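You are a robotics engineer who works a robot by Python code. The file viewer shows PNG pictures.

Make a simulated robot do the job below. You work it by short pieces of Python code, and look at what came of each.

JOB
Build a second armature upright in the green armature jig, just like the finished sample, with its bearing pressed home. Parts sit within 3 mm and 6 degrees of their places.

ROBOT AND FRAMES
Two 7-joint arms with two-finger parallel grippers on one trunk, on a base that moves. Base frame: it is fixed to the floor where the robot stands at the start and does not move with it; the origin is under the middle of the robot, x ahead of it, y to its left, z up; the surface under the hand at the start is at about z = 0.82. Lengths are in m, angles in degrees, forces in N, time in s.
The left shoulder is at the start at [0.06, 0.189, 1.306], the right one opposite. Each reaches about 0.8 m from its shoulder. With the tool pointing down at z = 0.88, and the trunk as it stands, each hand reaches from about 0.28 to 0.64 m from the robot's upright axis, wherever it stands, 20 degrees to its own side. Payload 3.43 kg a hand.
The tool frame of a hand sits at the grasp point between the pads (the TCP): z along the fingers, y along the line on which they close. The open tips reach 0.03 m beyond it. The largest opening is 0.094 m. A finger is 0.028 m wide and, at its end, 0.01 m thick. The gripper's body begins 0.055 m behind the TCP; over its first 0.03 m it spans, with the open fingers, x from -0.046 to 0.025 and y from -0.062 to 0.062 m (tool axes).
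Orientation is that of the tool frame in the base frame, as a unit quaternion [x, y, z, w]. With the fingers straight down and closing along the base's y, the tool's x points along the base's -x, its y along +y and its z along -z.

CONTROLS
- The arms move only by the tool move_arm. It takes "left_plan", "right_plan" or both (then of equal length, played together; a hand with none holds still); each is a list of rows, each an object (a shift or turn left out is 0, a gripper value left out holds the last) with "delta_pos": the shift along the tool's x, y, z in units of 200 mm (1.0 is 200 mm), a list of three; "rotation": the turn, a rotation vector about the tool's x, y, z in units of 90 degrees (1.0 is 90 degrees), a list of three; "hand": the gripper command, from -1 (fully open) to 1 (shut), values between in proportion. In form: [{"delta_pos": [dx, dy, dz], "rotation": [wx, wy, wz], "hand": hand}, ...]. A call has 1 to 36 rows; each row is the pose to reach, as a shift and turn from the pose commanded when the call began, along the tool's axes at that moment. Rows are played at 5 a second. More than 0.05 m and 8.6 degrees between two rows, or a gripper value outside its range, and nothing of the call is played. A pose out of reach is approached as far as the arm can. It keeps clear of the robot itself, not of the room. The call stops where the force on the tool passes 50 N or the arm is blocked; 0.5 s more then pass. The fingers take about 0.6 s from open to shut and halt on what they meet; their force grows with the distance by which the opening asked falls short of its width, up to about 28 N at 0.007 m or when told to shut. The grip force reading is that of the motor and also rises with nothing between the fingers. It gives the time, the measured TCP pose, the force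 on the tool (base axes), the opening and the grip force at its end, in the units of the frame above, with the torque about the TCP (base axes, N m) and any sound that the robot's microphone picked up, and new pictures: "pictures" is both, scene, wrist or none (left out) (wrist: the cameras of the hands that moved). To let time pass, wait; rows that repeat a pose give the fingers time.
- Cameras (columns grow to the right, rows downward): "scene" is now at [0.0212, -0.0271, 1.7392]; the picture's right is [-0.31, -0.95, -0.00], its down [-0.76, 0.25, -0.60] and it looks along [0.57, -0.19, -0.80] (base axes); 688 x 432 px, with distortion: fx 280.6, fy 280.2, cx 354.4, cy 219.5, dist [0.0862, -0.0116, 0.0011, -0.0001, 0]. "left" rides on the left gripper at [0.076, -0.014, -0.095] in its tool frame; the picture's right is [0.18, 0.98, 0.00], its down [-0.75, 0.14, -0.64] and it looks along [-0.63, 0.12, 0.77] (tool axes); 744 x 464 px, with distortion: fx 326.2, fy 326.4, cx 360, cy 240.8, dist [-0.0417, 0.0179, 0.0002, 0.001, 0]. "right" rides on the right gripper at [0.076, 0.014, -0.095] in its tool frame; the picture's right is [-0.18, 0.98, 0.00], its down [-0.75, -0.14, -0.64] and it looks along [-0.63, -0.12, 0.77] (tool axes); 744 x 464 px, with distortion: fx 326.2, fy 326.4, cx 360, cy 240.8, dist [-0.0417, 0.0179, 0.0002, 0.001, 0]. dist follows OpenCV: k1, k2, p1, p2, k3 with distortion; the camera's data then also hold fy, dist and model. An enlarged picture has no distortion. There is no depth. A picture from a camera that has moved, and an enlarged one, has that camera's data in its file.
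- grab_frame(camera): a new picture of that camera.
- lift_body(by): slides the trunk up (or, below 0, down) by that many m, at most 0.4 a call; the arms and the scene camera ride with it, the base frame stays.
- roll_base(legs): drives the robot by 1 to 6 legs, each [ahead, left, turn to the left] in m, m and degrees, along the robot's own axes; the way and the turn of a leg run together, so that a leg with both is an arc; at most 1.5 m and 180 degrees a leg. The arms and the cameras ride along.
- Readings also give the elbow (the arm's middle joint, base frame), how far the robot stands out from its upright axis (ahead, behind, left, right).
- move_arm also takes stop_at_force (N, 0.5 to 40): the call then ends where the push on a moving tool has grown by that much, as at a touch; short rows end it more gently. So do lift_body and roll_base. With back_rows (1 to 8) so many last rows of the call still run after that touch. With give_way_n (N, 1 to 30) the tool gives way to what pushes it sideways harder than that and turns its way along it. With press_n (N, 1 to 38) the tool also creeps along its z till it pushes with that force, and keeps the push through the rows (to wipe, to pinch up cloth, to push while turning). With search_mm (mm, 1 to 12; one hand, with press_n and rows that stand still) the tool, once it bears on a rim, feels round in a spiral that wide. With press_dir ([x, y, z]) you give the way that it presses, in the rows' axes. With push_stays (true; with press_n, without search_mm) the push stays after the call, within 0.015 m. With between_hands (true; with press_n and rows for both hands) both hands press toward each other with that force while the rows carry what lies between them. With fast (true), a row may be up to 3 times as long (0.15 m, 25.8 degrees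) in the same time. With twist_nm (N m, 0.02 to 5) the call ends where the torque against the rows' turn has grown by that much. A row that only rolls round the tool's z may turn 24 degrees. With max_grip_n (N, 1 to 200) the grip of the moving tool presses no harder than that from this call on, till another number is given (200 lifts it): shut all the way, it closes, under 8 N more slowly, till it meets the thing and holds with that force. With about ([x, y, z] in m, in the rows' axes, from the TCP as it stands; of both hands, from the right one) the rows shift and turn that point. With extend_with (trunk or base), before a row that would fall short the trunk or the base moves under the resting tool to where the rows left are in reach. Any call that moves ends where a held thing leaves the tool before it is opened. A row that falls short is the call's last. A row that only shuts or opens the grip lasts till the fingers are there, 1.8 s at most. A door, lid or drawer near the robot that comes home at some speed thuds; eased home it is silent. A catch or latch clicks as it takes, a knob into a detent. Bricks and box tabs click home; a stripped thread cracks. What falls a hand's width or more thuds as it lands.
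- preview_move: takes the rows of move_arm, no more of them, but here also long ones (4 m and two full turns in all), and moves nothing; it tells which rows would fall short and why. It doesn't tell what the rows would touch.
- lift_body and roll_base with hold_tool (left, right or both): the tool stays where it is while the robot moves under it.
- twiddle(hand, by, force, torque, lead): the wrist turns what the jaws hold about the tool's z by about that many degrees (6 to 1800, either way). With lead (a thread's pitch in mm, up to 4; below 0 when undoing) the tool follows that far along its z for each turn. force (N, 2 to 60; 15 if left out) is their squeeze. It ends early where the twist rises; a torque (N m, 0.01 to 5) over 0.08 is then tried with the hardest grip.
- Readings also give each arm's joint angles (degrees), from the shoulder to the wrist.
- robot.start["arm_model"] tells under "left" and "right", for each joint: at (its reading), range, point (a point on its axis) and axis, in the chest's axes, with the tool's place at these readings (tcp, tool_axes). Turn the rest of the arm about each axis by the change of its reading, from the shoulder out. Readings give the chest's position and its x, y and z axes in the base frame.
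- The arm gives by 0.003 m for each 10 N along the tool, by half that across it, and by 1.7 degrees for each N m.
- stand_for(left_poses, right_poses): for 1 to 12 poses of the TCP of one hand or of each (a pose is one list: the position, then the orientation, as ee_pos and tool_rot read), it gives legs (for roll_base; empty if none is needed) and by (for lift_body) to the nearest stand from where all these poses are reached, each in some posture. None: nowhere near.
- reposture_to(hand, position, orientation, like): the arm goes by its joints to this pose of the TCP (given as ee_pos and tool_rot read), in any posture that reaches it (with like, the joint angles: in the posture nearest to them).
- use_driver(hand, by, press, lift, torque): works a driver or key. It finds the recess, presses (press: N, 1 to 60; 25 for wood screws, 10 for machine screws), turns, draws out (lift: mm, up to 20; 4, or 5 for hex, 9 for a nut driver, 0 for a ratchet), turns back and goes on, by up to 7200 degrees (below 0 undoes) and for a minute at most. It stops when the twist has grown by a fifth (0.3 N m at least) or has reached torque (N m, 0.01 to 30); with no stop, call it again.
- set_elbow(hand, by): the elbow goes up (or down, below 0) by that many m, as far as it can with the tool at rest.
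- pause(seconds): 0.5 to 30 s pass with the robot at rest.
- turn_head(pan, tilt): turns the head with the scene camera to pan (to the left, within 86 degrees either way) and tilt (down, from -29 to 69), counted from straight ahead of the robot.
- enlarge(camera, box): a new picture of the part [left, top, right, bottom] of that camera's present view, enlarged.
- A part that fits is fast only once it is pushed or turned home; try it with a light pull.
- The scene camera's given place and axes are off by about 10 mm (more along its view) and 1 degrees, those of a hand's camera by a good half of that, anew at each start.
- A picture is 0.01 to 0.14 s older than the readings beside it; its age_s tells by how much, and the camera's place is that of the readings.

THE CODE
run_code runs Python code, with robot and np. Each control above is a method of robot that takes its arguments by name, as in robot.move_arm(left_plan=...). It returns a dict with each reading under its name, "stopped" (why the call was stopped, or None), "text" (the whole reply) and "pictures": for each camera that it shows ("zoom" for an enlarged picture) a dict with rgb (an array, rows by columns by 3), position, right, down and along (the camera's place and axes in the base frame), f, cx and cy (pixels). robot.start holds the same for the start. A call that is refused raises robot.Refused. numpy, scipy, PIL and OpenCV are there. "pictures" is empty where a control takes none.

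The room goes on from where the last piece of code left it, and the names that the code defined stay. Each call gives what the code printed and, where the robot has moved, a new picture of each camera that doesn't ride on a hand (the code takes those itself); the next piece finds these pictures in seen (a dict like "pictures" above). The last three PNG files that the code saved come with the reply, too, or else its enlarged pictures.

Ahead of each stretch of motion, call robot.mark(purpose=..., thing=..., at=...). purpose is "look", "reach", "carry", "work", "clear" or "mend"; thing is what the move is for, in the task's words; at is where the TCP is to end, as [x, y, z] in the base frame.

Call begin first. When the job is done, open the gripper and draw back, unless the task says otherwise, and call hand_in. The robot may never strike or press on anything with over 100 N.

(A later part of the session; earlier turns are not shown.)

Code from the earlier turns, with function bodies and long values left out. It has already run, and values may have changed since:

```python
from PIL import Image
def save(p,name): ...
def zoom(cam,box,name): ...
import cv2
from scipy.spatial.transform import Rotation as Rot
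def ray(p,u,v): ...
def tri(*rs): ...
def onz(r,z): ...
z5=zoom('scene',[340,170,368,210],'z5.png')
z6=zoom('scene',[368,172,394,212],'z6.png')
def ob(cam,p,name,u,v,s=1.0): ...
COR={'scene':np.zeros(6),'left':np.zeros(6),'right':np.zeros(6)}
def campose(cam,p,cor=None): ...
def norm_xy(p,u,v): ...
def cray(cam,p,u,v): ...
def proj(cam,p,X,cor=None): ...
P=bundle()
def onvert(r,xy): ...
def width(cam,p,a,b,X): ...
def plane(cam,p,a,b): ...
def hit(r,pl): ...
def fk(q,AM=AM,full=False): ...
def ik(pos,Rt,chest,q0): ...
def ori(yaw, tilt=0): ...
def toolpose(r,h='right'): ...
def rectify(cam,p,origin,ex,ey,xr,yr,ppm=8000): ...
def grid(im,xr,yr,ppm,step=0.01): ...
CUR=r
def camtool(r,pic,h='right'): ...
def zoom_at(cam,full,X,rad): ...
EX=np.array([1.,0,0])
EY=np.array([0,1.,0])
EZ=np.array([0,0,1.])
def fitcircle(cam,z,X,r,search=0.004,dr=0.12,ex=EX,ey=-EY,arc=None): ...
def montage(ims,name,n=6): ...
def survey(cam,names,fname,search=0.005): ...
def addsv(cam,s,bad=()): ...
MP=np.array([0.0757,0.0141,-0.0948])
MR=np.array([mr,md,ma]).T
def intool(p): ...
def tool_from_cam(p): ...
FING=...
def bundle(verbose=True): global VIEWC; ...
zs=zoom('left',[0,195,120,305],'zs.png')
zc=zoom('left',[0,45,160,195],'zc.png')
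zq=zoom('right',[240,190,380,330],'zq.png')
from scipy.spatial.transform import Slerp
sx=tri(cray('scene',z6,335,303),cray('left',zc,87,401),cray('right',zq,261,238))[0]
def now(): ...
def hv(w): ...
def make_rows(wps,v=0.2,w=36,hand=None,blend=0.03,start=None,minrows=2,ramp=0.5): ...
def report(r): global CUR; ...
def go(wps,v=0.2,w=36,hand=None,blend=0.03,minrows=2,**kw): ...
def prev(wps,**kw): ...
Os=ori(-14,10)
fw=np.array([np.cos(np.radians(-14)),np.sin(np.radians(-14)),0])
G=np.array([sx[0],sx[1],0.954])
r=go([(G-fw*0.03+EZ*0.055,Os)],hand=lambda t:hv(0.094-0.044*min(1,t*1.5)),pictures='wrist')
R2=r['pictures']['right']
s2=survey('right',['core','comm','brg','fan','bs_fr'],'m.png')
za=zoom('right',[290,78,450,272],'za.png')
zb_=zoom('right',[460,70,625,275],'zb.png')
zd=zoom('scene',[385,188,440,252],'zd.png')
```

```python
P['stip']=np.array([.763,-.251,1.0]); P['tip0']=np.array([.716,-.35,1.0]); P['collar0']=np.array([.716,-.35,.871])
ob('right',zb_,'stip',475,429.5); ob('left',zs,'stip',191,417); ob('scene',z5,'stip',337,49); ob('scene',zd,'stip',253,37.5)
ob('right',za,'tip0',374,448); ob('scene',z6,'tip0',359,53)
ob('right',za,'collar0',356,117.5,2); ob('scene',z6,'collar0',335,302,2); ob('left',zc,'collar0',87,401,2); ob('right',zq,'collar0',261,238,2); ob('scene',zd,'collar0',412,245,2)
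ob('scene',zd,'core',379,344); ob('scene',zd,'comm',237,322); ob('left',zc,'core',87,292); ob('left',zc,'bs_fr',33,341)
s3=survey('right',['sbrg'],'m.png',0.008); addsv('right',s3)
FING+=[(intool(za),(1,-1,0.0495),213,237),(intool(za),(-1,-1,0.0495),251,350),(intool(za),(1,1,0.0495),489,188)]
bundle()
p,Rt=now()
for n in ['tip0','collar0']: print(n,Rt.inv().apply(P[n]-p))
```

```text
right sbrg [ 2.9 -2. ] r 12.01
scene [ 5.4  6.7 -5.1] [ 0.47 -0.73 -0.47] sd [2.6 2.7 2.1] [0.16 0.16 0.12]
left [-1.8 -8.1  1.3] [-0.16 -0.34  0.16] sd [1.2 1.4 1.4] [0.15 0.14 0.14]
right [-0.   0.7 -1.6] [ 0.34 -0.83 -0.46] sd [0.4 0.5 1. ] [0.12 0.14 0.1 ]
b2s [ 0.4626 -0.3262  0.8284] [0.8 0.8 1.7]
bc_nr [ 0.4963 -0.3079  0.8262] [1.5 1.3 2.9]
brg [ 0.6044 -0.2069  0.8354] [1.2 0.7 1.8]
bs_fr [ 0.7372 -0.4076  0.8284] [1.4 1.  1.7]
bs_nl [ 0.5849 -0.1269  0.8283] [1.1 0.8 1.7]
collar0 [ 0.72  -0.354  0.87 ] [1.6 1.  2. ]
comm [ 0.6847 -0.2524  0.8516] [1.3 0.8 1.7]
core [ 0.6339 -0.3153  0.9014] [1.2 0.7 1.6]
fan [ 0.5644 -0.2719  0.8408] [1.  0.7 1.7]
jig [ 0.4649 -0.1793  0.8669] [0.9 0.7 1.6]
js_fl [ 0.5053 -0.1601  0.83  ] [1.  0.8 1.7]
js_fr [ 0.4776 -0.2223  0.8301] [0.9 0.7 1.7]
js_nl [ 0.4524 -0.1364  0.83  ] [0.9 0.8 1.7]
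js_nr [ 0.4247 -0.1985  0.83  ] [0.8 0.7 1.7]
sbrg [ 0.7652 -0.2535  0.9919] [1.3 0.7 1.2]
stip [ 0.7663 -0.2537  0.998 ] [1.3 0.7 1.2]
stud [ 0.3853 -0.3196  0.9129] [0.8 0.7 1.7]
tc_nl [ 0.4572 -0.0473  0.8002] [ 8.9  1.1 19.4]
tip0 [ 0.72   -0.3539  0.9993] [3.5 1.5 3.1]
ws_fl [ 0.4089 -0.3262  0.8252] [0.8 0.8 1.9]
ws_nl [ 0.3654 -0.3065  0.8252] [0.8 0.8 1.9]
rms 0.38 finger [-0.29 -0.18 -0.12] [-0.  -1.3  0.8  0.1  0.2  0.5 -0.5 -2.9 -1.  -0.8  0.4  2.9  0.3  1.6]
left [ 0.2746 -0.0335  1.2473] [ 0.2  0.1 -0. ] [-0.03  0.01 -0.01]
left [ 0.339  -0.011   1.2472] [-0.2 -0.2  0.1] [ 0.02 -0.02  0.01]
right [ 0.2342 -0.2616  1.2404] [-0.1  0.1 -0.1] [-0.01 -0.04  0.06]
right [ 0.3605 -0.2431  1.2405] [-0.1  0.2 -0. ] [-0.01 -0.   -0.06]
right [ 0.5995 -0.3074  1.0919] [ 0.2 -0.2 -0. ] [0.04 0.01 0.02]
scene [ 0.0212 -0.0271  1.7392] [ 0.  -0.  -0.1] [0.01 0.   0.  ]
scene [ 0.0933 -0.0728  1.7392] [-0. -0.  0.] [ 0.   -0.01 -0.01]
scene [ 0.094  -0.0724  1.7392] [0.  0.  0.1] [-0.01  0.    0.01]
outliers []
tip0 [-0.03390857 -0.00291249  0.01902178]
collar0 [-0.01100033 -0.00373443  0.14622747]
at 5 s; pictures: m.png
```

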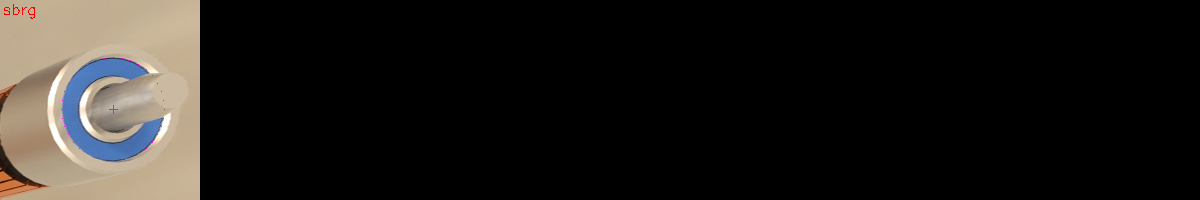

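```python
G=np.array([0.7198,-0.3539,0.9535])
robot.mark(purpose='reach',thing='shaft',at=G.tolist())
r=go([(G,Os)],v=0.09,pictures='wrist')
R3=r['pictures']['right']
def overlay(cam,p,circles,name=None,col=(0,255,0)):
    im=np.ascontiguousarray(p['rgb'].copy()); th=np.linspace(0,2*np.pi,90)
    for c in circles:
        X,rr=c[0],c[1]; ax=np.array(c[2]) if len(c)>2 else EZ
        e1=np.cross(ax,[0.3,1,0.1]); e1/=np.linalg.norm(e1); e2=np.cross(ax,e1)
        uv=proj(cam,p,np.array(X)+rr*(np.outer(np.cos(th),e1)+np.outer(np.sin(th),e2)))
        for u,v in uv:
            if 0<=u<im.shape[1]-1 and 0<=v<im.shape[0]-1: im[int(round(v)),int(round(u))]=col
    if name: Image.fromarray(im).save(name)
    return im
def shaftc(top,ax=EZ):
    top=np.array(top); ax=np.array(ax)
    return [(top-ax*d,rr,ax) for d,rr in [(0,.004),(.002,.005),(.017,.006),(.045,.007),(.1285,.0105)]]
ze=zoom('right',[290,110,460,330],'ze.png')
overlay('right',ze,shaftc([.72,-.354,.9985]),'ze.png')
```

```text
t 7.0 stopped None | pos [ 0.7212 -0.353   0.9528] read [0.7216, -0.3521, 0.9536] z [ 0.164 -0.045 -0.985] y [ 0.246  0.969 -0.003]
  F [0.6, -0.2, -0.7] T [-0.04, 0.02, 0.01] w 0.049 g 0.0 q [28.9, 76.8, 5.2, 54.7, -0.5, 33.4, 1.0] chest z 1.3055
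   ["right joints allow a turn about the tool's z of: [170.0, -170.0]"]
ze.png {'position': array([ 0.6368, -0.3167,  1.0333]), 'right': array([0.4179, 0.9081, 0.0281]), 'down': array([ 0.5794, -0.2901,  0.7617]), 'along': array([ 0.6998, -0.302 , -0.6474]), 'f': 679.8, 'cx': 340.5, 'cy': 274.9, 'age_s': 0.096} (462, 744, 3)
at 7 s; pictures: scene, ze.png
```

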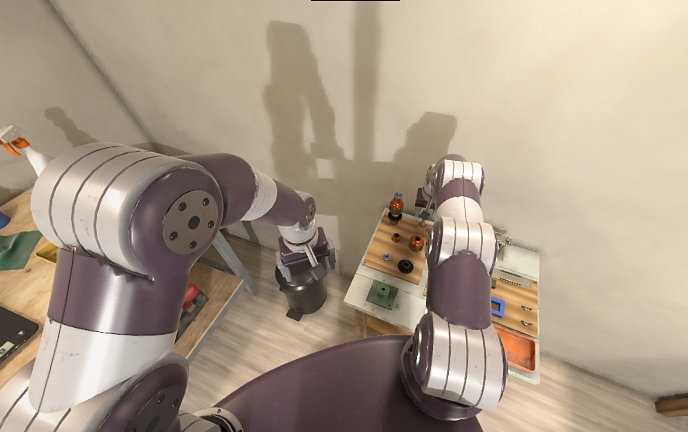

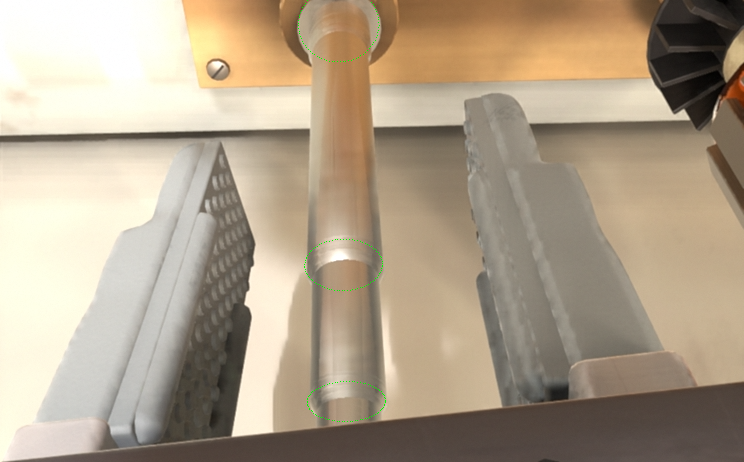

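```python
addsv('right',survey('right',['bs_fr'],'m.png'))
ob('right',ze,'collar0',340,25,2)
r=go([(G+np.array([0.0004,0,-0.0005]),None)],hand=1.0,minrows=5,pictures='wrist')
ze2=zoom('right',[290,90,460,330],'ze.png')
overlay('right',ze2,shaftc([.72,-.354,.9985]),'ze.png')
pG,RG=now()
```

```text
right bs_fr [ 1.4 -0.6] r 3.77
t 8.4 stopped None | pos [ 0.7192 -0.3552  0.9538] read [0.7181, -0.3545, 0.953] z [ 0.168 -0.04  -0.985] y [0.247 0.969 0.002]
  F [1.4, 1.2, 1.7] T [0.12, -0.1, 0.0] w 0.0134 g 27.9 q [29.3, 76.3, 5.5, 55.3, 0.2, 32.8, 0.1] chest z 1.3054
   ["right joints allow a turn about the tool's z of: [170.0, -170.0]"]
ze.png {'position': array([ 0.6346, -0.3192,  1.0342]), 'right': array([0.4186, 0.9076, 0.034 ]), 'down': array([ 0.5761, -0.2942,  0.7626]), 'along': array([ 0.7021, -0.2996, -0.646 ]), 'f': 622.5, 'cx': 343.1, 'cy': 290.7, 'age_s': 0.109} (462, 744, 3)
at 8 s; pictures: scene, m.png, ze.png
```

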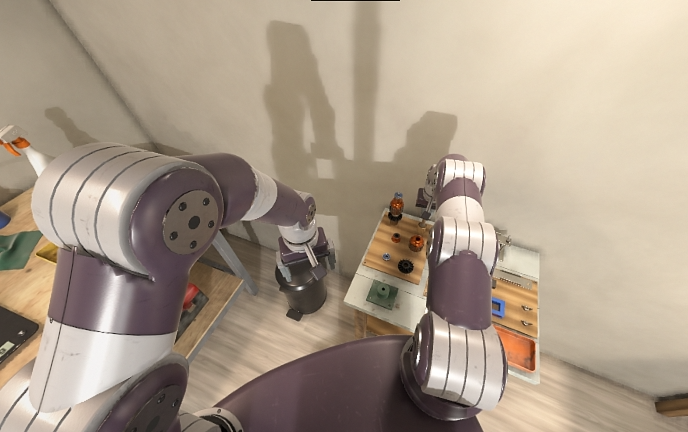

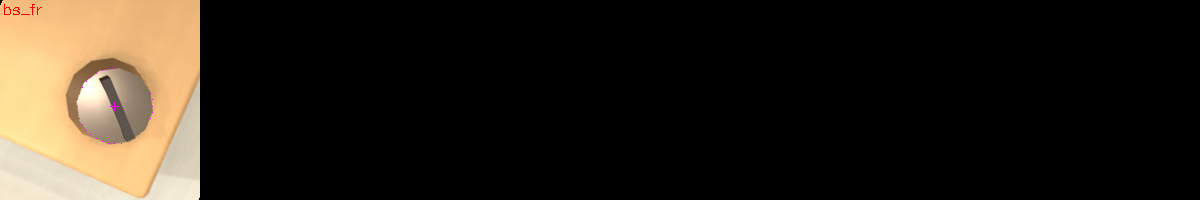

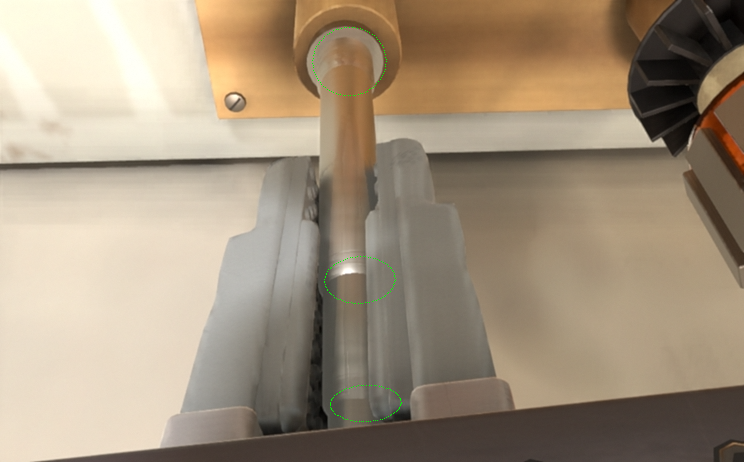

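```python
def now():
    p1,R1_=tool_from_cam(robot.grab_frame(camera='right')['pictures']['right']); p2,R2_=toolpose(CUR)
    return (p1+p2)/2, Rot.concatenate([R1_,R2_]).mean()
pG,RG=now()
Rz=lambda a:Rot.from_euler('z',a,degrees=True)
Oj=Rz(34)*RG; J=P['jig'].copy()
robot.mark(purpose='carry',thing='shaft',at=[J[0],J[1],0.955])
rows1,_=make_rows([(pG+EZ*0.075,None),(pG+EZ*0.105-fw*0.035,None),([0.56,-0.245,1.055],Rz(20)*RG),([J[0],J[1],1.004],Oj)],v=0.12,blend=0.025,ramp=0.8)
print(len(rows1))
r=robot.move_arm(right_plan=rows1,pictures='wrist'); report(r)
R4=r['pictures']['right']; save(R4,'R4.png')
zl=zoom('left',[30,0,240,110],'zl.png')
zs1=zoom('scene',[355,265,410,315],'zs1.png')
```

```text
22
t 13.3 stopped None | pos [ 0.4643 -0.1787  1.0026] read [0.4657, -0.179, 1.0026] z [ 0.16   0.052 -0.986] y [-0.337  0.941 -0.005]
  F [0.1, 0.4, -1.0] T [0.02, -0.02, 0.01] w 0.0134 g 28.0 q [8.8, 2.2, 76.2, 89.3, 35.2, 3.3, -48.3] chest z 1.3064
   ["right joints allow a turn about the tool's z of: [350.0, -150.0]"]
zl.png {'position': array([ 0.3381, -0.01  ,  1.2473]), 'right': array([-4.362e-01,  8.999e-01,  7.000e-04]), 'down': array([0.691 , 0.3344, 0.641 ]), 'along': array([ 0.5765,  0.2801, -0.7676]), 'f': 1114.2, 'cx': 1159.1, 'cy': 846.8, 'age_s': 0.099} (462, 744, 3)
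zs1.png {'position': array([ 0.0925, -0.072 ,  1.7392]), 'right': array([-4.690e-02, -9.989e-01, -3.000e-04]), 'down': array([-0.7964,  0.0376, -0.6036]), 'along': array([ 0.6029, -0.028 , -0.7973]), 'f': 2465.3, 'cx': 98.4, 'cy': -397.9, 'age_s': 0.081} (433, 688, 3)
at 13 s; pictures: scene, R4.png, zl.png, zs1.png
```

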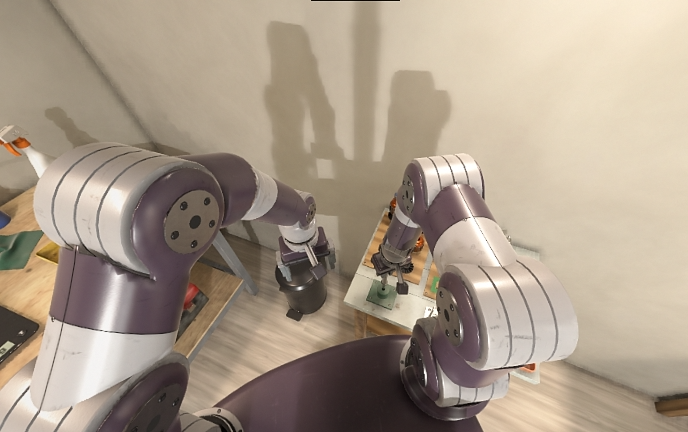

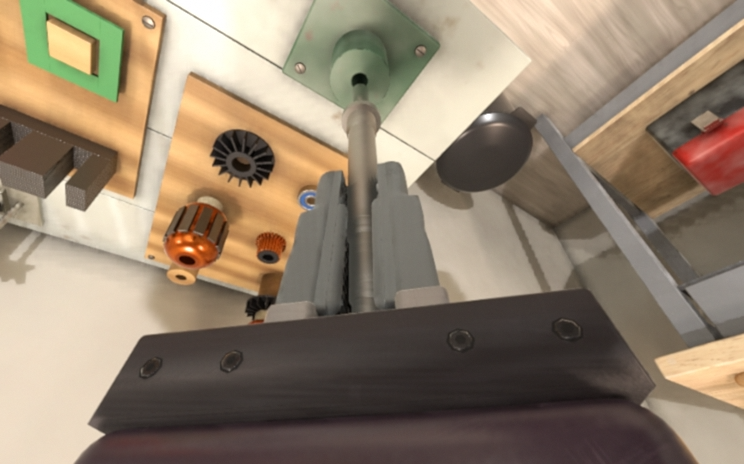

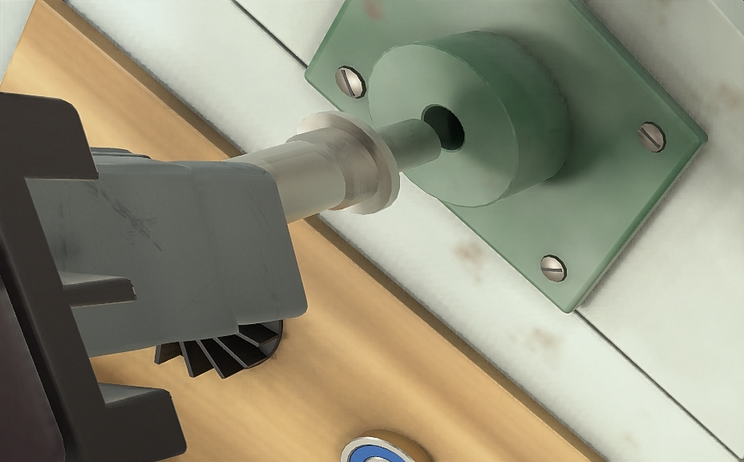

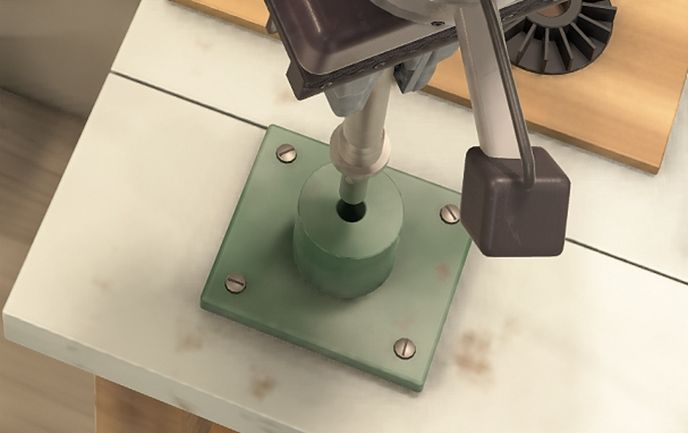

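```python
def campose(cam,p,cor=None):
    c=(cor or COR)[cam]
    if cor is None:
        k=(cam,)+tuple(np.round(p['position'],4))+tuple(np.round(p['along'],4)); c=c+VIEWC.get(k,0)
    Rm=np.array([p['right'],p['down'],p['along']]).T
    U,_,Vt=np.linalg.svd(Rm); Rm=U@Vt
    return np.array(p['position'])+Rm@c[:3], Rm@Rot.from_rotvec(c[3:]).as_matrix()
addsv('right',survey('right',['js_fr','js_nl','fan','core','comm','b2s','bs_fr'],'m.png',0.004))
addsv('left',survey('left',['js_fr','js_nl','js_fl','brg','comm','bs_nl'],'m1.png',0.003))
addsv('scene',survey('scene',['js_nr','js_nl','js_fl','bs_nl'],'m2.png',0.003))
zr=zoom('right',[315,20,405,135],'zr.png')
ims=[]
for cam,z in [('right',zr),('left',zl),('scene',zs1)]:
    Xc,rr,uv,v=fitcircle(cam,z,P['jig'],0.0195,0.003,0.05); ims.append(v); print(cam,Xc,rr); ob(cam,z,'jig',*uv)
montage(ims,'m3.png',3)
bundle()
def sideview(cam,z,xy,zr_,half=0.02,ppm=8000,lines=(0,)):
    o,_=campose(cam,z); d=np.array([xy[0]-o[0],xy[1]-o[1],0]); d/=np.linalg.norm(d); e=np.cross(d,EZ)
    im=np.ascontiguousarray(rectify(cam,z,np.array([xy[0],xy[1],0]),e,-EZ,(-half,half-1e-9),(-zr_[1],-zr_[0]-1e-9),ppm))
    for l in lines:
        for s in (-1,1): im[::5,int(round((half+s*l)*ppm))]=(255,0,0)
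    for zz in np.arange(np.ceil(zr_[0]*100)/100,zr_[1],0.01):
        rr=min(int(round((zr_[1]-zz)*ppm)),im.shape[0]-1); im[rr,:20]=(255,0,0); cv2.putText(im,'%.2f'%zz,(0,rr-2),0,0.35,(255,0,0))
    print(cam,'picture right =',e.round(3))
    return im
Image.fromarray(np.hstack([sideview(c,z,P['jig'],(0.85,0.95),lines=(0,.005)) for c,z in [('right',zr),('left',zl),('scene',zs1)]])).save('sv.png')
```

```text
right js_fr [-2.2  0.3] r 3.76
right js_nl [-2.1  0.3] r 3.75
right fan [-2.4  0.3] r 8.3
right core [-2.7  0.4] r 7.31
right comm [-2.2  0. ] r 6.28
right b2s [-2.2  0.3] r 3.75
right bs_fr [-1.8 -0.2] r 3.76
left js_fr [-0.1  1. ] r 3.74
left js_nl [-0.  1.] r 3.74
left js_fl [0. 1.] r 3.74
left brg [-0.2  1.3] r 12.05
left comm [-0.4  1.5] r 6.31
left bs_nl [-0.1  1.3] r 3.75
scene js_nr [-0.1 -0. ] r 4.16
scene js_nl [ 0.3 -0.2] r 3.73
scene js_fl [ 0.2 -0.1] r 3.77
scene bs_nl [ 0.2 -0. ] r 3.75
zr.png {'position': array([ 0.3728, -0.1953,  1.0833]), 'right': array([-0.1602,  0.9867,  0.0266]), 'down': array([0.6446, 0.0842, 0.7599]), 'along': array([ 0.7476,  0.1389, -0.6495]), 'f': 1274.4, 'cx': 372.7, 'cy': 876.7, 'age_s': 0.078} (462, 744, 3)
right [ 0.46216756 -0.17888567  0.86688776] 0.019702124999999997
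left [ 0.46506931 -0.17800967  0.86688776] 0.019811625
scene [ 0.46474081 -0.17904992  0.86688776] 0.019702124999999997
scene [ 5.8  8.1 -6.3] [ 0.52 -0.78 -0.52] sd [2.4 2.5 1.8] [0.15 0.14 0.11]
left [-1.  -9.5  1.1] [-0.22 -0.39  0.05] sd [1.  1.3 1.3] [0.14 0.13 0.12]
right [-0.2  0.6 -1.5] [ 0.35 -0.75 -0.49] sd [0.3 0.5 0.9] [0.1  0.1  0.09]
b2s [ 0.4622 -0.3261  0.828 ] [0.7 0.5 1.4]
bc_nr [ 0.496  -0.3078  0.8258] [1.5 1.2 2.7]
brg [ 0.6041 -0.2066  0.835 ] [0.9 0.5 1.5]
bs_fr [ 0.7376 -0.4076  0.828 ] [1.  0.7 1.4]
bs_nl [ 0.5844 -0.1265  0.828 ] [0.9 0.5 1.4]
collar0 [ 0.7195 -0.3534  0.8702] [1.2 0.7 1.7]
comm [ 0.6843 -0.252   0.8514] [1.1 0.5 1.4]
core [ 0.6338 -0.3151  0.901 ] [1.  0.5 1.3]
fan [ 0.564  -0.2717  0.8404] [0.8 0.5 1.4]
jig [ 0.4644 -0.1791  0.8662] [0.7 0.4 1.4]
js_fl [ 0.5048 -0.1599  0.8296] [0.8 0.5 1.4]
js_fr [ 0.4771 -0.2221  0.8298] [0.7 0.4 1.4]
js_nl [ 0.4518 -0.1362  0.8296] [0.7 0.5 1.4]
js_nr [ 0.4241 -0.1984  0.8296] [0.7 0.5 1.4]
sbrg [ 0.7652 -0.2532  0.9916] [1.1 0.5 1.1]
stip [ 0.7663 -0.2534  0.9978] [1.1 0.5 1.1]
stud [ 0.3849 -0.3197  0.9124] [0.7 0.6 1.5]
tc_nl [ 0.4557 -0.047   0.8015] [ 8.9  0.9 19.4]
tip0 [ 0.7195 -0.3535  0.9996] [3.4 1.4 3. ]
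ws_fl [ 0.4085 -0.3262  0.8247] [0.7 0.6 1.6]
ws_nl [ 0.3649 -0.3066  0.8247] [0.7 0.6 1.6]
rms 0.41 finger [-0.28 -0.2   0.02] [ 0.  -1.5  0.7  0.   0.3  0.7 -0.5 -2.7 -0.9 -0.9  0.4  2.9  0.5  1.7]
left [ 0.2746 -0.0335  1.2473] [ 0.2  0.1 -0. ] [-0.02  0.03 -0.01]
left [ 0.3381 -0.01    1.2473] [-0.2 -0.1 -0.1] [ 0.   -0.05 -0.  ]
left [ 0.339  -0.011   1.2472] [-0.  -0.2  0.2] [0.02 0.01 0.01]
right [ 0.2342 -0.2616  1.2404] [-0.2 -0.2 -0.4] [-0.01 -0.07  0.05]
right [ 0.3605 -0.2431  1.2405] [-0.1  0.1 -0.4] [ 0.   -0.01 -0.06]
right [ 0.3728 -0.1953  1.0833] [-0.4  0.9  0.9] [-0.06  0.02 -0.01]
right [ 0.5995 -0.3074  1.0919] [ 0.3 -0.3 -0. ] [ 0.02  0.02 -0.01]
right [ 0.6368 -0.3167  1.0333] [-0.1 -0.5 -0.1] [ 0.07 -0.01  0.02]
scene [ 0.0212 -0.0271  1.7392] [ 0.1  0.  -0.1] [0.01 0.02 0.01]
scene [ 0.0925 -0.072   1.7392] [-0. -0.  0.] [-0.   -0.01 -0.01]
scene [ 0.0933 -0.0728  1.7392] [-0. -0.  0.] [ 0.01 -0.02 -0.01]
scene [ 0.094  -0.0724  1.7392] [0.  0.  0.1] [-0.01  0.    0.01]
outliers []
right picture right = [ 0.182 -0.983  0.   ]
left picture right = [-0.781 -0.624  0.   ]
scene picture right = [-0.257 -0.966  0.   ]
at 13 s; pictures: zr.png, m3.png, sv.png
```

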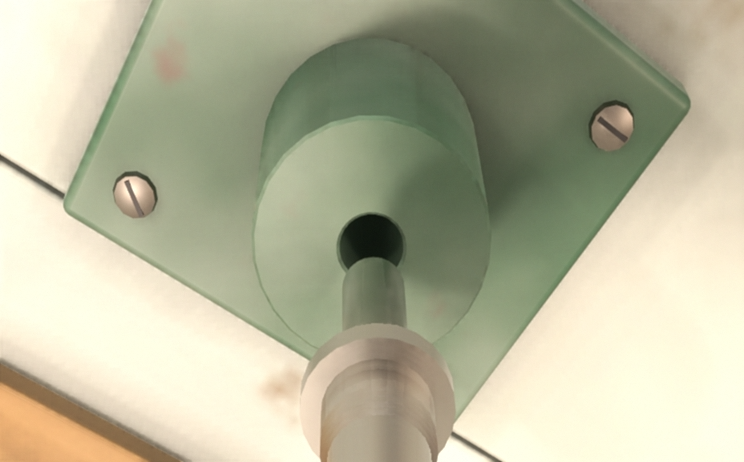

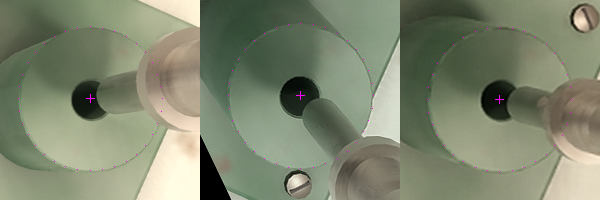

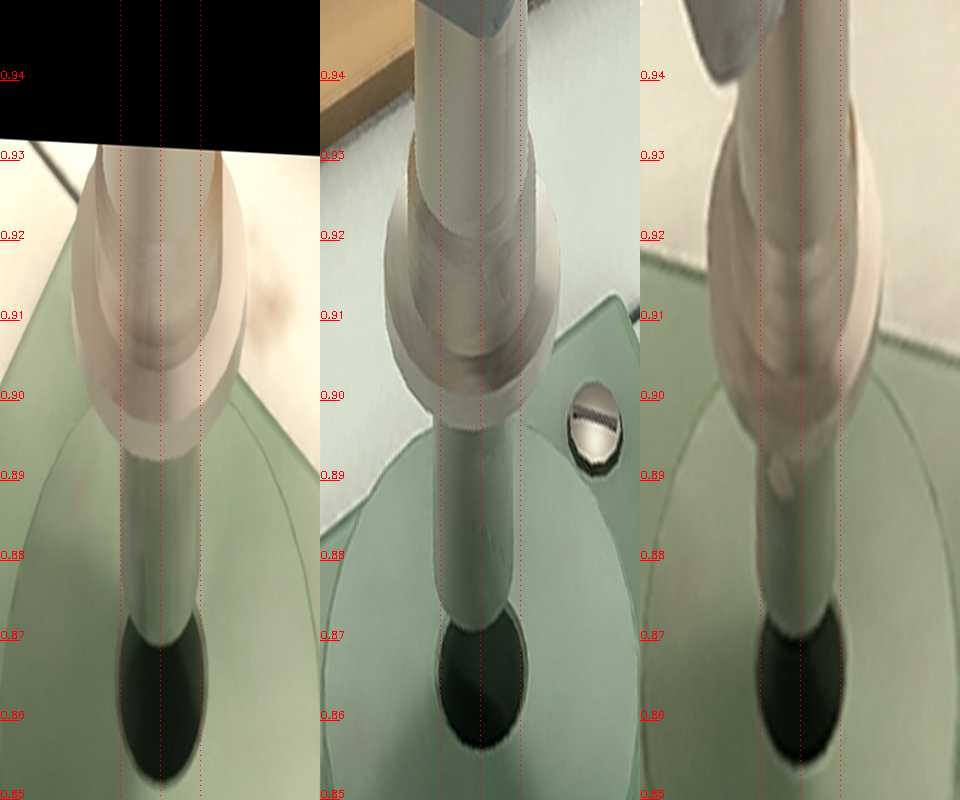

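```python
p,Rt=now(); c=np.array([-0.001,-0.0004,0])
r=go([(p+c-EZ*0.006,None),(p+c-EZ*0.052,None)],v=0.025,blend=0.002,stop_at_force=7,pictures='wrist')
zl=zoom('left',[30,0,240,110],'zl.png')
zs1=zoom('scene',[355,265,410,315],'zs1.png')
```

```text
t 16.4 stopped stopped in row 13 (right hand): the force on the tool changed by as much as was asked; the commanded pose now lies on the row's line, as far along as the tool got | pos [ 0.4651 -0.1794  0.9556] read [0.4657, -0.1797, 0.9562] z [ 0.16   0.054 -0.986] y [-0.338  0.941 -0.003]
  F [-0.6, -0.3, -0.1] T [0.02, 0.01, 0.0] w 0.0134 g 28.1 q [8.9, 5.0, 90.0, 72.8, 37.1, 3.3, -50.3] chest z 1.3064
   ["right joints allow a turn about the tool's z of: [350.0, -140.0]", "stopped in row 13 (right hand): the force on the tool changed by as much as was asked; the commanded pose now lies on the row's line, as far along as the tool got"]
zl.png {'position': array([ 0.338 , -0.01  ,  1.2473]), 'right': array([-4.362e-01,  8.998e-01,  7.000e-04]), 'down': array([0.6909, 0.3344, 0.641 ]), 'along': array([ 0.5765,  0.2801, -0.7676]), 'f': 1114.2, 'cx': 1159.1, 'cy': 846.8, 'age_s': 0.106} (462, 744, 3)
zs1.png {'position': array([ 0.0925, -0.0719,  1.7391]), 'right': array([-4.680e-02, -9.989e-01, -3.000e-04]), 'down': array([-0.7964,  0.0375, -0.6036]), 'along': array([ 0.6029, -0.028 , -0.7973]), 'f': 2465.3, 'cx': 98.4, 'cy': -397.9, 'age_s': 0.088} (433, 688, 3)
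at 16 s; pictures: scene, zl.png, zs1.png
```

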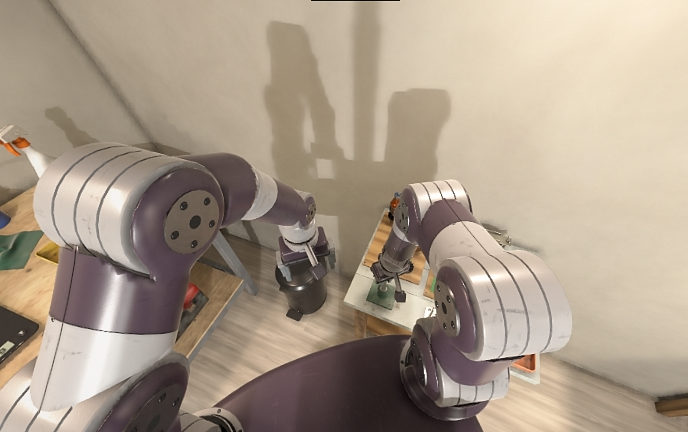

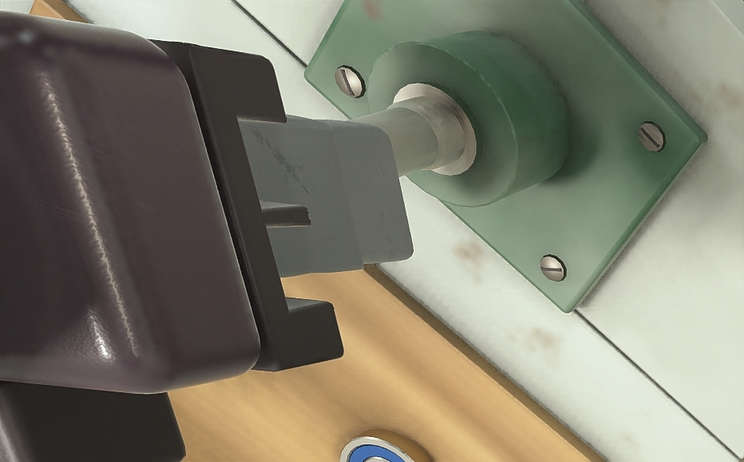

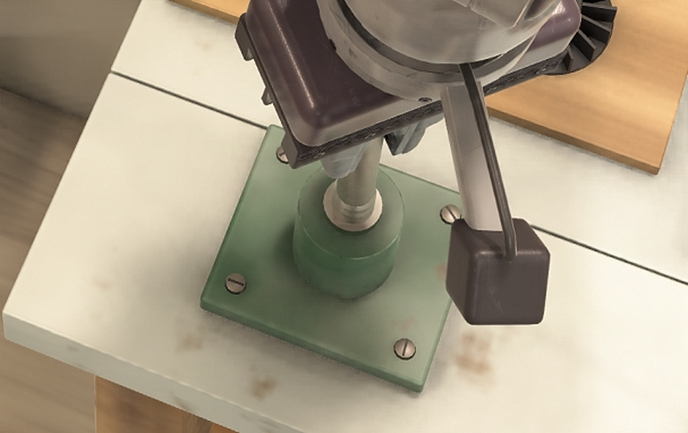

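```python
addsv('left',survey('left',['js_fr','js_nl','js_fl','brg','bs_nl'],'m1.png',0.003))
addsv('scene',survey('scene',['js_nr','js_nl','bs_nl'],'m2.png',0.003))
addsv('right',survey('right',['js_fr','js_nl','fan','core','b2s'],'m.png',0.004))
bundle(False)
full=robot.grab_frame(camera='right')['pictures']['right']
zf=zoom_at('right',full,P['fan'],0.04); zc2=zoom_at('right',full,P['core']-EZ*0.02,0.045)
a=grid(rectify('right',zf,P['fan'],EX,-EY,(-.035,.035),(-.035,.035),8000),(-.035,.035),(-.035,.035),8000)
b=grid(rectify('right',zc2,P['core']-EZ*0.018,EX,-EY,(-.035,.035),(-.035,.035),8000),(-.035,.035),(-.035,.035),8000)
Image.fromarray(np.hstack([a,b])).save('top.png')
zr=zoom('right',[315,60,405,175],'zr.png')
Image.fromarray(np.hstack([sideview(c,z,P['jig'],(0.84,0.92),lines=(0,.007)) for c,z in [('right',zr),('left',zl),('scene',zs1)]])).save('sv.png')
def boxpts(lo,hi,st=0.004):
    g=np.stack(np.meshgrid(*[np.linspace(l,h,max(2,int((h-l)/st)+1)) for l,h in zip(lo,hi)]),-1).reshape(-1,3)
    return g[(np.isclose(g,lo)|np.isclose(g,hi)).any(1)]
def handpts(w):
    d={}
    f=np.vstack([boxpts([-.014,w/2,.005],[.014,w/2+.011,.03],.002),boxpts([-.014,w/2,-.05],[.014,w/2+.02,.005]),boxpts([-.017,w/2,-.08],[.017,w/2+.026,-.045])])
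    d['fingers']=np.vstack([f,f*[1,-1,1]])
    d['body']=np.vstack([boxpts([-.046,-.062,-.085],[.025,.062,-.055]),boxpts([-.048,-.066,-.125],[.032,.066,-.085])])
    th=np.linspace(0,2*np.pi,40); d['wrist']=np.array([[.048*np.cos(t),.048*np.sin(t),z] for t in th for z in np.arange(-.26,-.119,.01)])
    d['cam']=MP+boxpts([-.018,-.018,-.03],[.018,.018,.002])@MR.T
    return d
def obst():
    o={'jig':(P['jig'],.02,.82,.866),'shaft':(P['jig'],.007,.866,.954),'shaft2':(P['jig'],.006,.954,.999),'core':(P['core'],.0265,.84,.901),'comm':(P['comm'],.017,.828,.852),'brg':(P['brg'],.015,.828,.837),
       'fan':(P['fan'],.028,.828,.841),'sample':(P['sbrg'],.028,.828,.957),'sample2':(P['sbrg'],.017,.957,.999),'stud':(P['stud'],.004,.82,.913),'holder':(P['collar0'],.016,.82,.866),'board':(P['core'],.3,.7,.828)}
    return o
def clear(poses,w,skip=(),extra={}):
    H=handpts(w); O=obst(); O.update(extra); res={}
    for k,(p,Rk) in enumerate(poses):
        for hn,pts in H.items():
            W=Rk.apply(pts)+p
            for on,(c,rr,z0,z1) in O.items():
                if on in skip: continue
                dr=np.hypot(W[:,0]-c[0],W[:,1]-c[1])-rr; dz=np.maximum(W[:,2]-z1,z0-W[:,2])
                d=np.where((dr<0)&(dz<0),np.maximum(dr,dz),np.hypot(np.maximum(dr,0),np.maximum(dz,0))).min()
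                if on not in res or d<res[on][0]: res[on]=(d,hn,k)
    print({k:(round(v[0]*1000),v[1],v[2]) for k,v in res.items() if v[0]<0.04})
gf=np.array([-0.0081,0,0.0281]); Fc=np.array([P['fan'][0],P['fan'][1],0.8342]); ch=np.array(CUR['chest position'])
def ikb(pos,Rt):
    Rb=Rz(15.3); return ik(Rb.inv().apply(pos-ch),(Rb.inv()*Rt).as_matrix(),np.zeros(3),np.array(CUR['right_joint angles']))
for yaw in [75,80,85,90,95]:
    O=ori(yaw,-32); T=Fc-O.apply(gf); print(yaw,ikb(T,O),end=' '); clear([(T,O),(T+EZ*0.03,O)],0.069)
for yaw in [0,20,40,60]:
    O=ori(yaw,-32); T=np.array([*P['jig'][:2],0.8764])-O.apply(gf); print(yaw,ikb(T,O),ikb(T+EZ*0.145,O),end=' '); clear([(T,O)],0.069,skip=['fan'])
```

```text
left js_fr [-0.2  0.5] r 3.75
left js_nl [-0.2  0.5] r 3.75
left js_fl [-0.1  0.5] r 3.75
left brg [-0.2  0.6] r 12.08
left bs_nl [-0.2  0.7] r 3.77
scene js_nr [-0.3  0. ] r 4.16
scene js_nl [ 0.1 -0.2] r 3.75
scene bs_nl [-0.5 -0. ] r 4.19
right js_fr [0.8 0.3] r 3.74
right js_nl [0.7 0.1] r 3.75
right fan [0.6 0.5] r 8.33
right core [0.3 0.6] r 7.31
right b2s [0.9 0.4] r 3.75
scene [ 5.7  8.2 -6.4] [ 0.54 -0.78 -0.51] sd [2.4 2.5 1.7] [0.14 0.14 0.11]
left [-1.  -9.5  1.2] [-0.24 -0.41  0.05] sd [1.  1.2 1.3] [0.14 0.12 0.12]
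right [-0.2  0.6 -1.6] [ 0.34 -0.76 -0.47] sd [0.3 0.5 0.9] [0.1  0.1  0.09]
rms 0.4 finger [-0.27 -0.16 -0.01] [ 0.  -1.4  0.8  0.   0.2  0.6 -0.6 -2.8 -0.9 -0.9  0.4  2.9  0.5  1.7]
outliers []
zr.png {'position': array([ 0.3744, -0.1962,  1.0356]), 'right': array([-0.1613,  0.9865,  0.0275]), 'down': array([0.6434, 0.084 , 0.7609]), 'along': array([ 0.7484,  0.1405, -0.6483]), 'f': 1285.6, 'cx': 372.4, 'cy': 721.3, 'age_s': 0.085} (462, 744, 3)
right picture right = [ 0.19  -0.982  0.   ]
left picture right = [-0.781 -0.624  0.   ]
scene picture right = [-0.257 -0.966  0.   ]
75 (array([  7.,  68.,  53.,  30., -40.,  50., -35.]), np.float64(0.0)) {'core': (3, 'fingers', 0), 'fan': (7, 'fingers', 0), 'board': (1, 'fingers', 0)}
80 (array([  7.,  65.,  57.,  30., -43.,  48., -37.]), np.float64(0.0)) {'jig': (37, 'body', 0), 'core': (6, 'fingers', 0), 'fan': (7, 'fingers', 0), 'board': (1, 'fingers', 0)}
85 (array([  7.,  63.,  61.,  29., -46.,  46., -38.]), np.float64(0.0)) {'jig': (32, 'body', 0), 'shaft': (34, 'body', 0), 'shaft2': (35, 'body', 1), 'core': (6, 'fingers', 0), 'brg': (38, 'fingers', 0), 'fan': (7, 'fingers', 0), 'board': (1, 'fingers', 0)}
90 (array([  6.,  61.,  65.,  28., -50.,  43., -39.]), np.float64(0.0)) {'jig': (28, 'body', 0), 'shaft': (27, 'body', 0), 'shaft2': (28, 'body', 1), 'core': (7, 'fingers', 0), 'brg': (35, 'fingers', 0), 'fan': (7, 'fingers', 0), 'board': (1, 'fingers', 0)}
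95 (array([  6.,  58.,  69.,  27., -53.,  41., -40.]), np.float64(0.0)) {'jig': (26, 'body', 0), 'shaft': (18, 'body', 0), 'shaft2': (19, 'body', 1), 'core': (9, 'fingers', 0), 'brg': (32, 'fingers', 0), 'fan': (7, 'fingers', 0), 'board': (1, 'fingers', 0)}
0 (array([10., 60., 42., 58.,  4., 52.,  2.]), np.float64(0.0)) (array([ 10.,  61., -12., 111.,   4.,  52.,   2.]), np.float64(3.0)) {'jig': (16, 'fingers', 0), 'shaft': (14, 'body', 0), 'shaft2': (10, 'body', 0)}
20 (array([ 4., 59., 44., 57., -6., 52., -4.]), np.float64(0.0)) (array([  4.,  60., -12., 111.,  -6.,  52.,  -4.]), np.float64(2.0)) {'jig': (16, 'fingers', 0), 'shaft': (14, 'body', 0), 'shaft2': (10, 'body', 0)}
40 (array([ -1.,  54.,  55.,  51., -15.,  52., -11.]), np.float64(0.0)) (array([ -1.,  44.,  18.,  96., -15.,  52., -11.]), np.float64(0.0)) {'jig': (16, 'fingers', 0), 'shaft': (14, 'body', 0), 'shaft2': (10, 'body', 0)}
60 (array([ -6.,  47.,  68.,  43., -25.,  51., -17.]), np.float64(0.0)) (array([ -6.,  29.,  45.,  83., -25.,  52., -18.]), np.float64(0.0)) {'jig': (16, 'fingers', 0), 'shaft': (14, 'body', 0), 'shaft2': (10, 'body', 0)}
at 16 s; pictures: top.png, zr.png, sv.png
```

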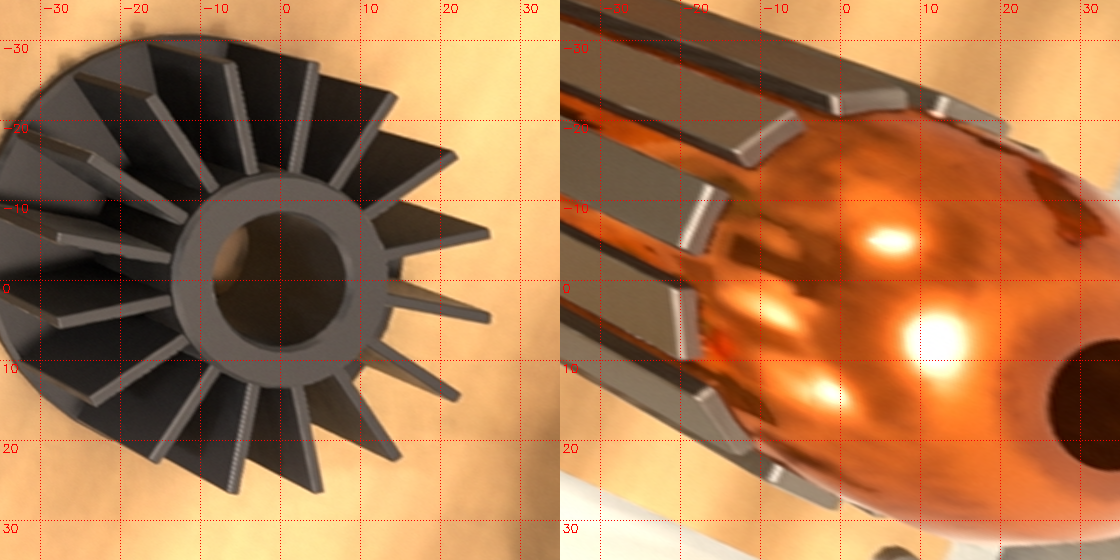

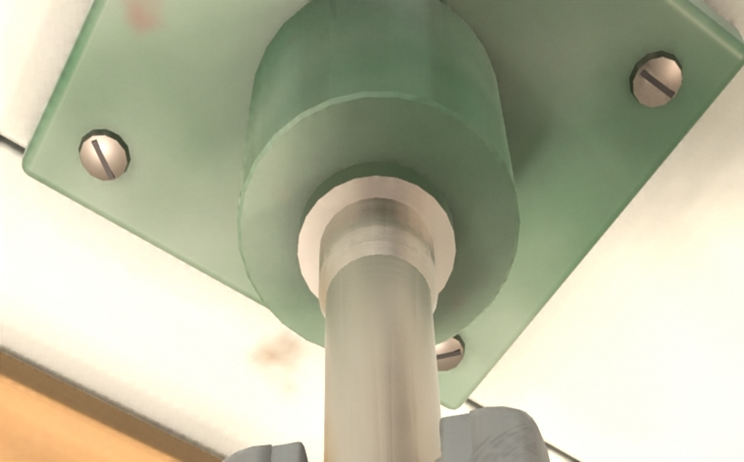

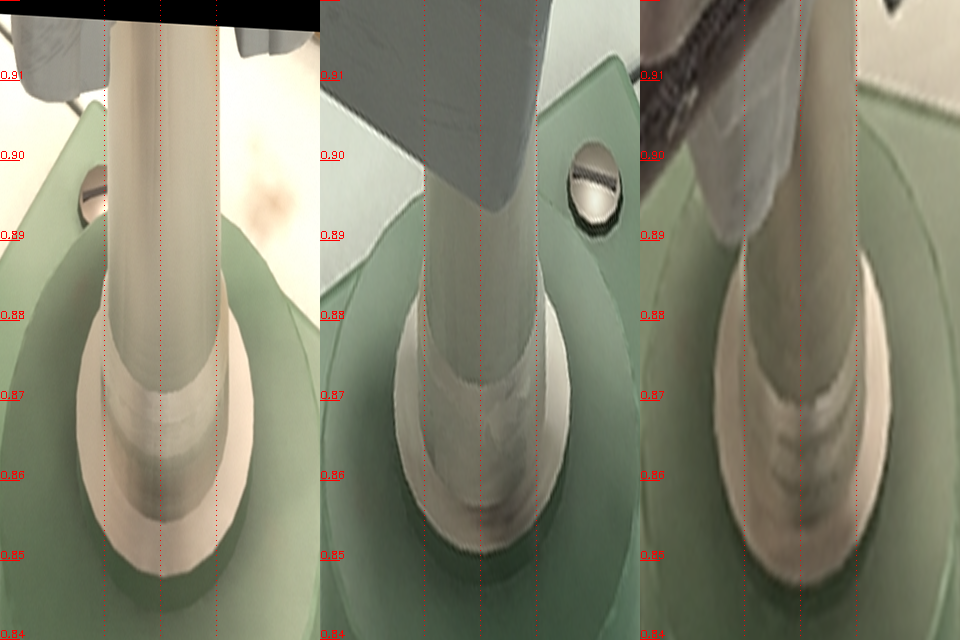

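```python
Of=ori(91,-32); Fc=np.array([P['fan'][0],P['fan'][1],0.8342]); Tf=Fc-Of.apply(gf)
p,Rt=now()
wps=[(p+np.array([0.012,0.002,0.07]),ori(24,7)),([0.53,-0.235,1.03],ori(62,-14)),(Tf+EZ*0.10,Of),(Tf+EZ*0.035,Of)]
rows,poses=make_rows(wps,v=0.15,w=36,blend=0.025)
clear(poses,0.067); print(len(rows),robot.preview_move(right_plan=rows)['text'])
Ojf=ori(45,-32); Tj=np.array([*P['jig'][:2],0.8764])-Ojf.apply(gf)
wps2=[(Tf,Of),(Tf+EZ*0.10,Of),(Tf+np.array([-0.02,0.015,0.19]),ori(75,-32)),(Tj+EZ*0.15,Ojf),(Tj,Ojf)]
rows2,poses2=make_rows(wps+wps2,v=0.25,w=42,blend=0.02)
clear(poses2[18:],0.055,skip=['fan']); print(len(rows2),robot.preview_move(right_plan=rows2)['text'])
```

```text
{'shaft': (25, 'fingers', 1), 'shaft2': (-3, 'fingers', 5), 'core': (9, 'fingers', 16), 'fan': (24, 'fingers', 17), 'board': (36, 'fingers', 17)}
18 every row is in reach
{'jig': (10, 'fingers', 7), 'shaft': (14, 'body', 7), 'shaft2': (10, 'body', 6)}
26 every row is in reach
at 16 s; pictures: scene
```

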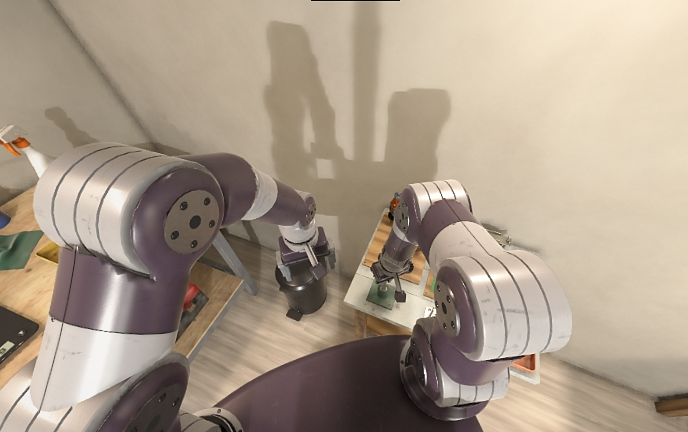

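```python
wps=[(p+np.array([0.025,0.006,0.095]),ori(28,4)),([0.54,-0.235,1.04],ori(65,-16)),(Tf+EZ*0.10,Of),(Tf+EZ*0.045,Of)]
rows,poses=make_rows(wps,v=0.15,w=36,blend=0.025)
_,dense=make_rows(wps,v=0.05,w=12,blend=0.025)
clear(dense,0.067); txt=robot.preview_move(right_plan=rows)['text']; print(len(rows),txt)
H=handpts(0.067)['fingers']
mn=min(np.min(np.hypot(np.hypot(*(Rk.apply(H)+pp-P['jig'])[:,:2].T)-0.006,np.maximum((Rk.apply(H)+pp)[:,2]-0.999,0))) for pp,Rk in dense); print(mn)
if mn>0.012 and 'every row' in txt:
    robot.mark(purpose='clear',thing='shaft',at=wps[0][0].tolist())
    r=robot.move_arm(right_plan=[{'hand':hv(0.067)}]); report(r)
    robot.mark(purpose='reach',thing='fan',at=Tf.tolist())
    r=go(wps,v=0.15,w=36,blend=0.025,pictures='wrist')
    save(r['pictures']['right'],'R5.png')
    zl=zoom('left',[0,0,260,200],'zl.png')
    zs1=zoom('scene',[355,215,440,315],'zs1.png')
```

```text
{'shaft': (25, 'fingers', 3), 'shaft2': (13, 'body', 0), 'core': (9, 'fingers', 45), 'fan': (34, 'fingers', 47)}
18 every row is in reach
0.016719515103523288
t 17.2 stopped None | pos [ 0.4652 -0.1796  0.9556] read [0.4658, -0.1798, 0.9562] z [ 0.16   0.054 -0.986] y [-0.338  0.941 -0.003]
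  F [0.3, -1.0, 1.4] T [-0.01, 0.01, 0.0] w 0.0671 g 0.1 q [8.9, 5.2, 89.9, 72.7, 37.1, 3.3, -50.3] chest z 1.3064
   ["right joints allow a turn about the tool's z of: [350.0, -140.0]"]
t 21.3 stopped None | pos [ 0.5639 -0.2635  0.9085] read [0.5641, -0.2636, 0.9088] z [ 0.009 -0.531 -0.847] y [-1.    -0.018  0.001]
  F [-0.9, 0.1, 0.3] T [-0.01, -0.03, 0.01] w 0.0671 g 0.0 q [5.9, 64.1, 26.3, 77.0, -63.6, 35.9, -21.6] chest z 1.3065
   ["right joints allow a turn about the tool's z of: [210.0, -150.0]"]
zl.png {'position': array([ 0.3376, -0.0102,  1.2474]), 'right': array([-4.361e-01,  8.999e-01,  6.000e-04]), 'down': array([0.6906, 0.3343, 0.6414]), 'along': array([ 0.5769,  0.2802, -0.7673]), 'f': 730.6, 'cx': 894.5, 'cy': 553.5, 'age_s': 0.109} (462, 744, 3)
zs1.png {'position': array([ 0.0932, -0.0718,  1.7392]), 'right': array([-4.680e-02, -9.989e-01, -2.000e-04]), 'down': array([-0.7967,  0.0375, -0.6032]), 'along': array([ 0.6026, -0.0281, -0.7976]), 'f': 1226.9, 'cx': 156.9, 'cy': 19.6, 'age_s': 0.09} (433, 688, 3)
at 21 s; pictures: scene, R5.png, zl.png, zs1.png
```

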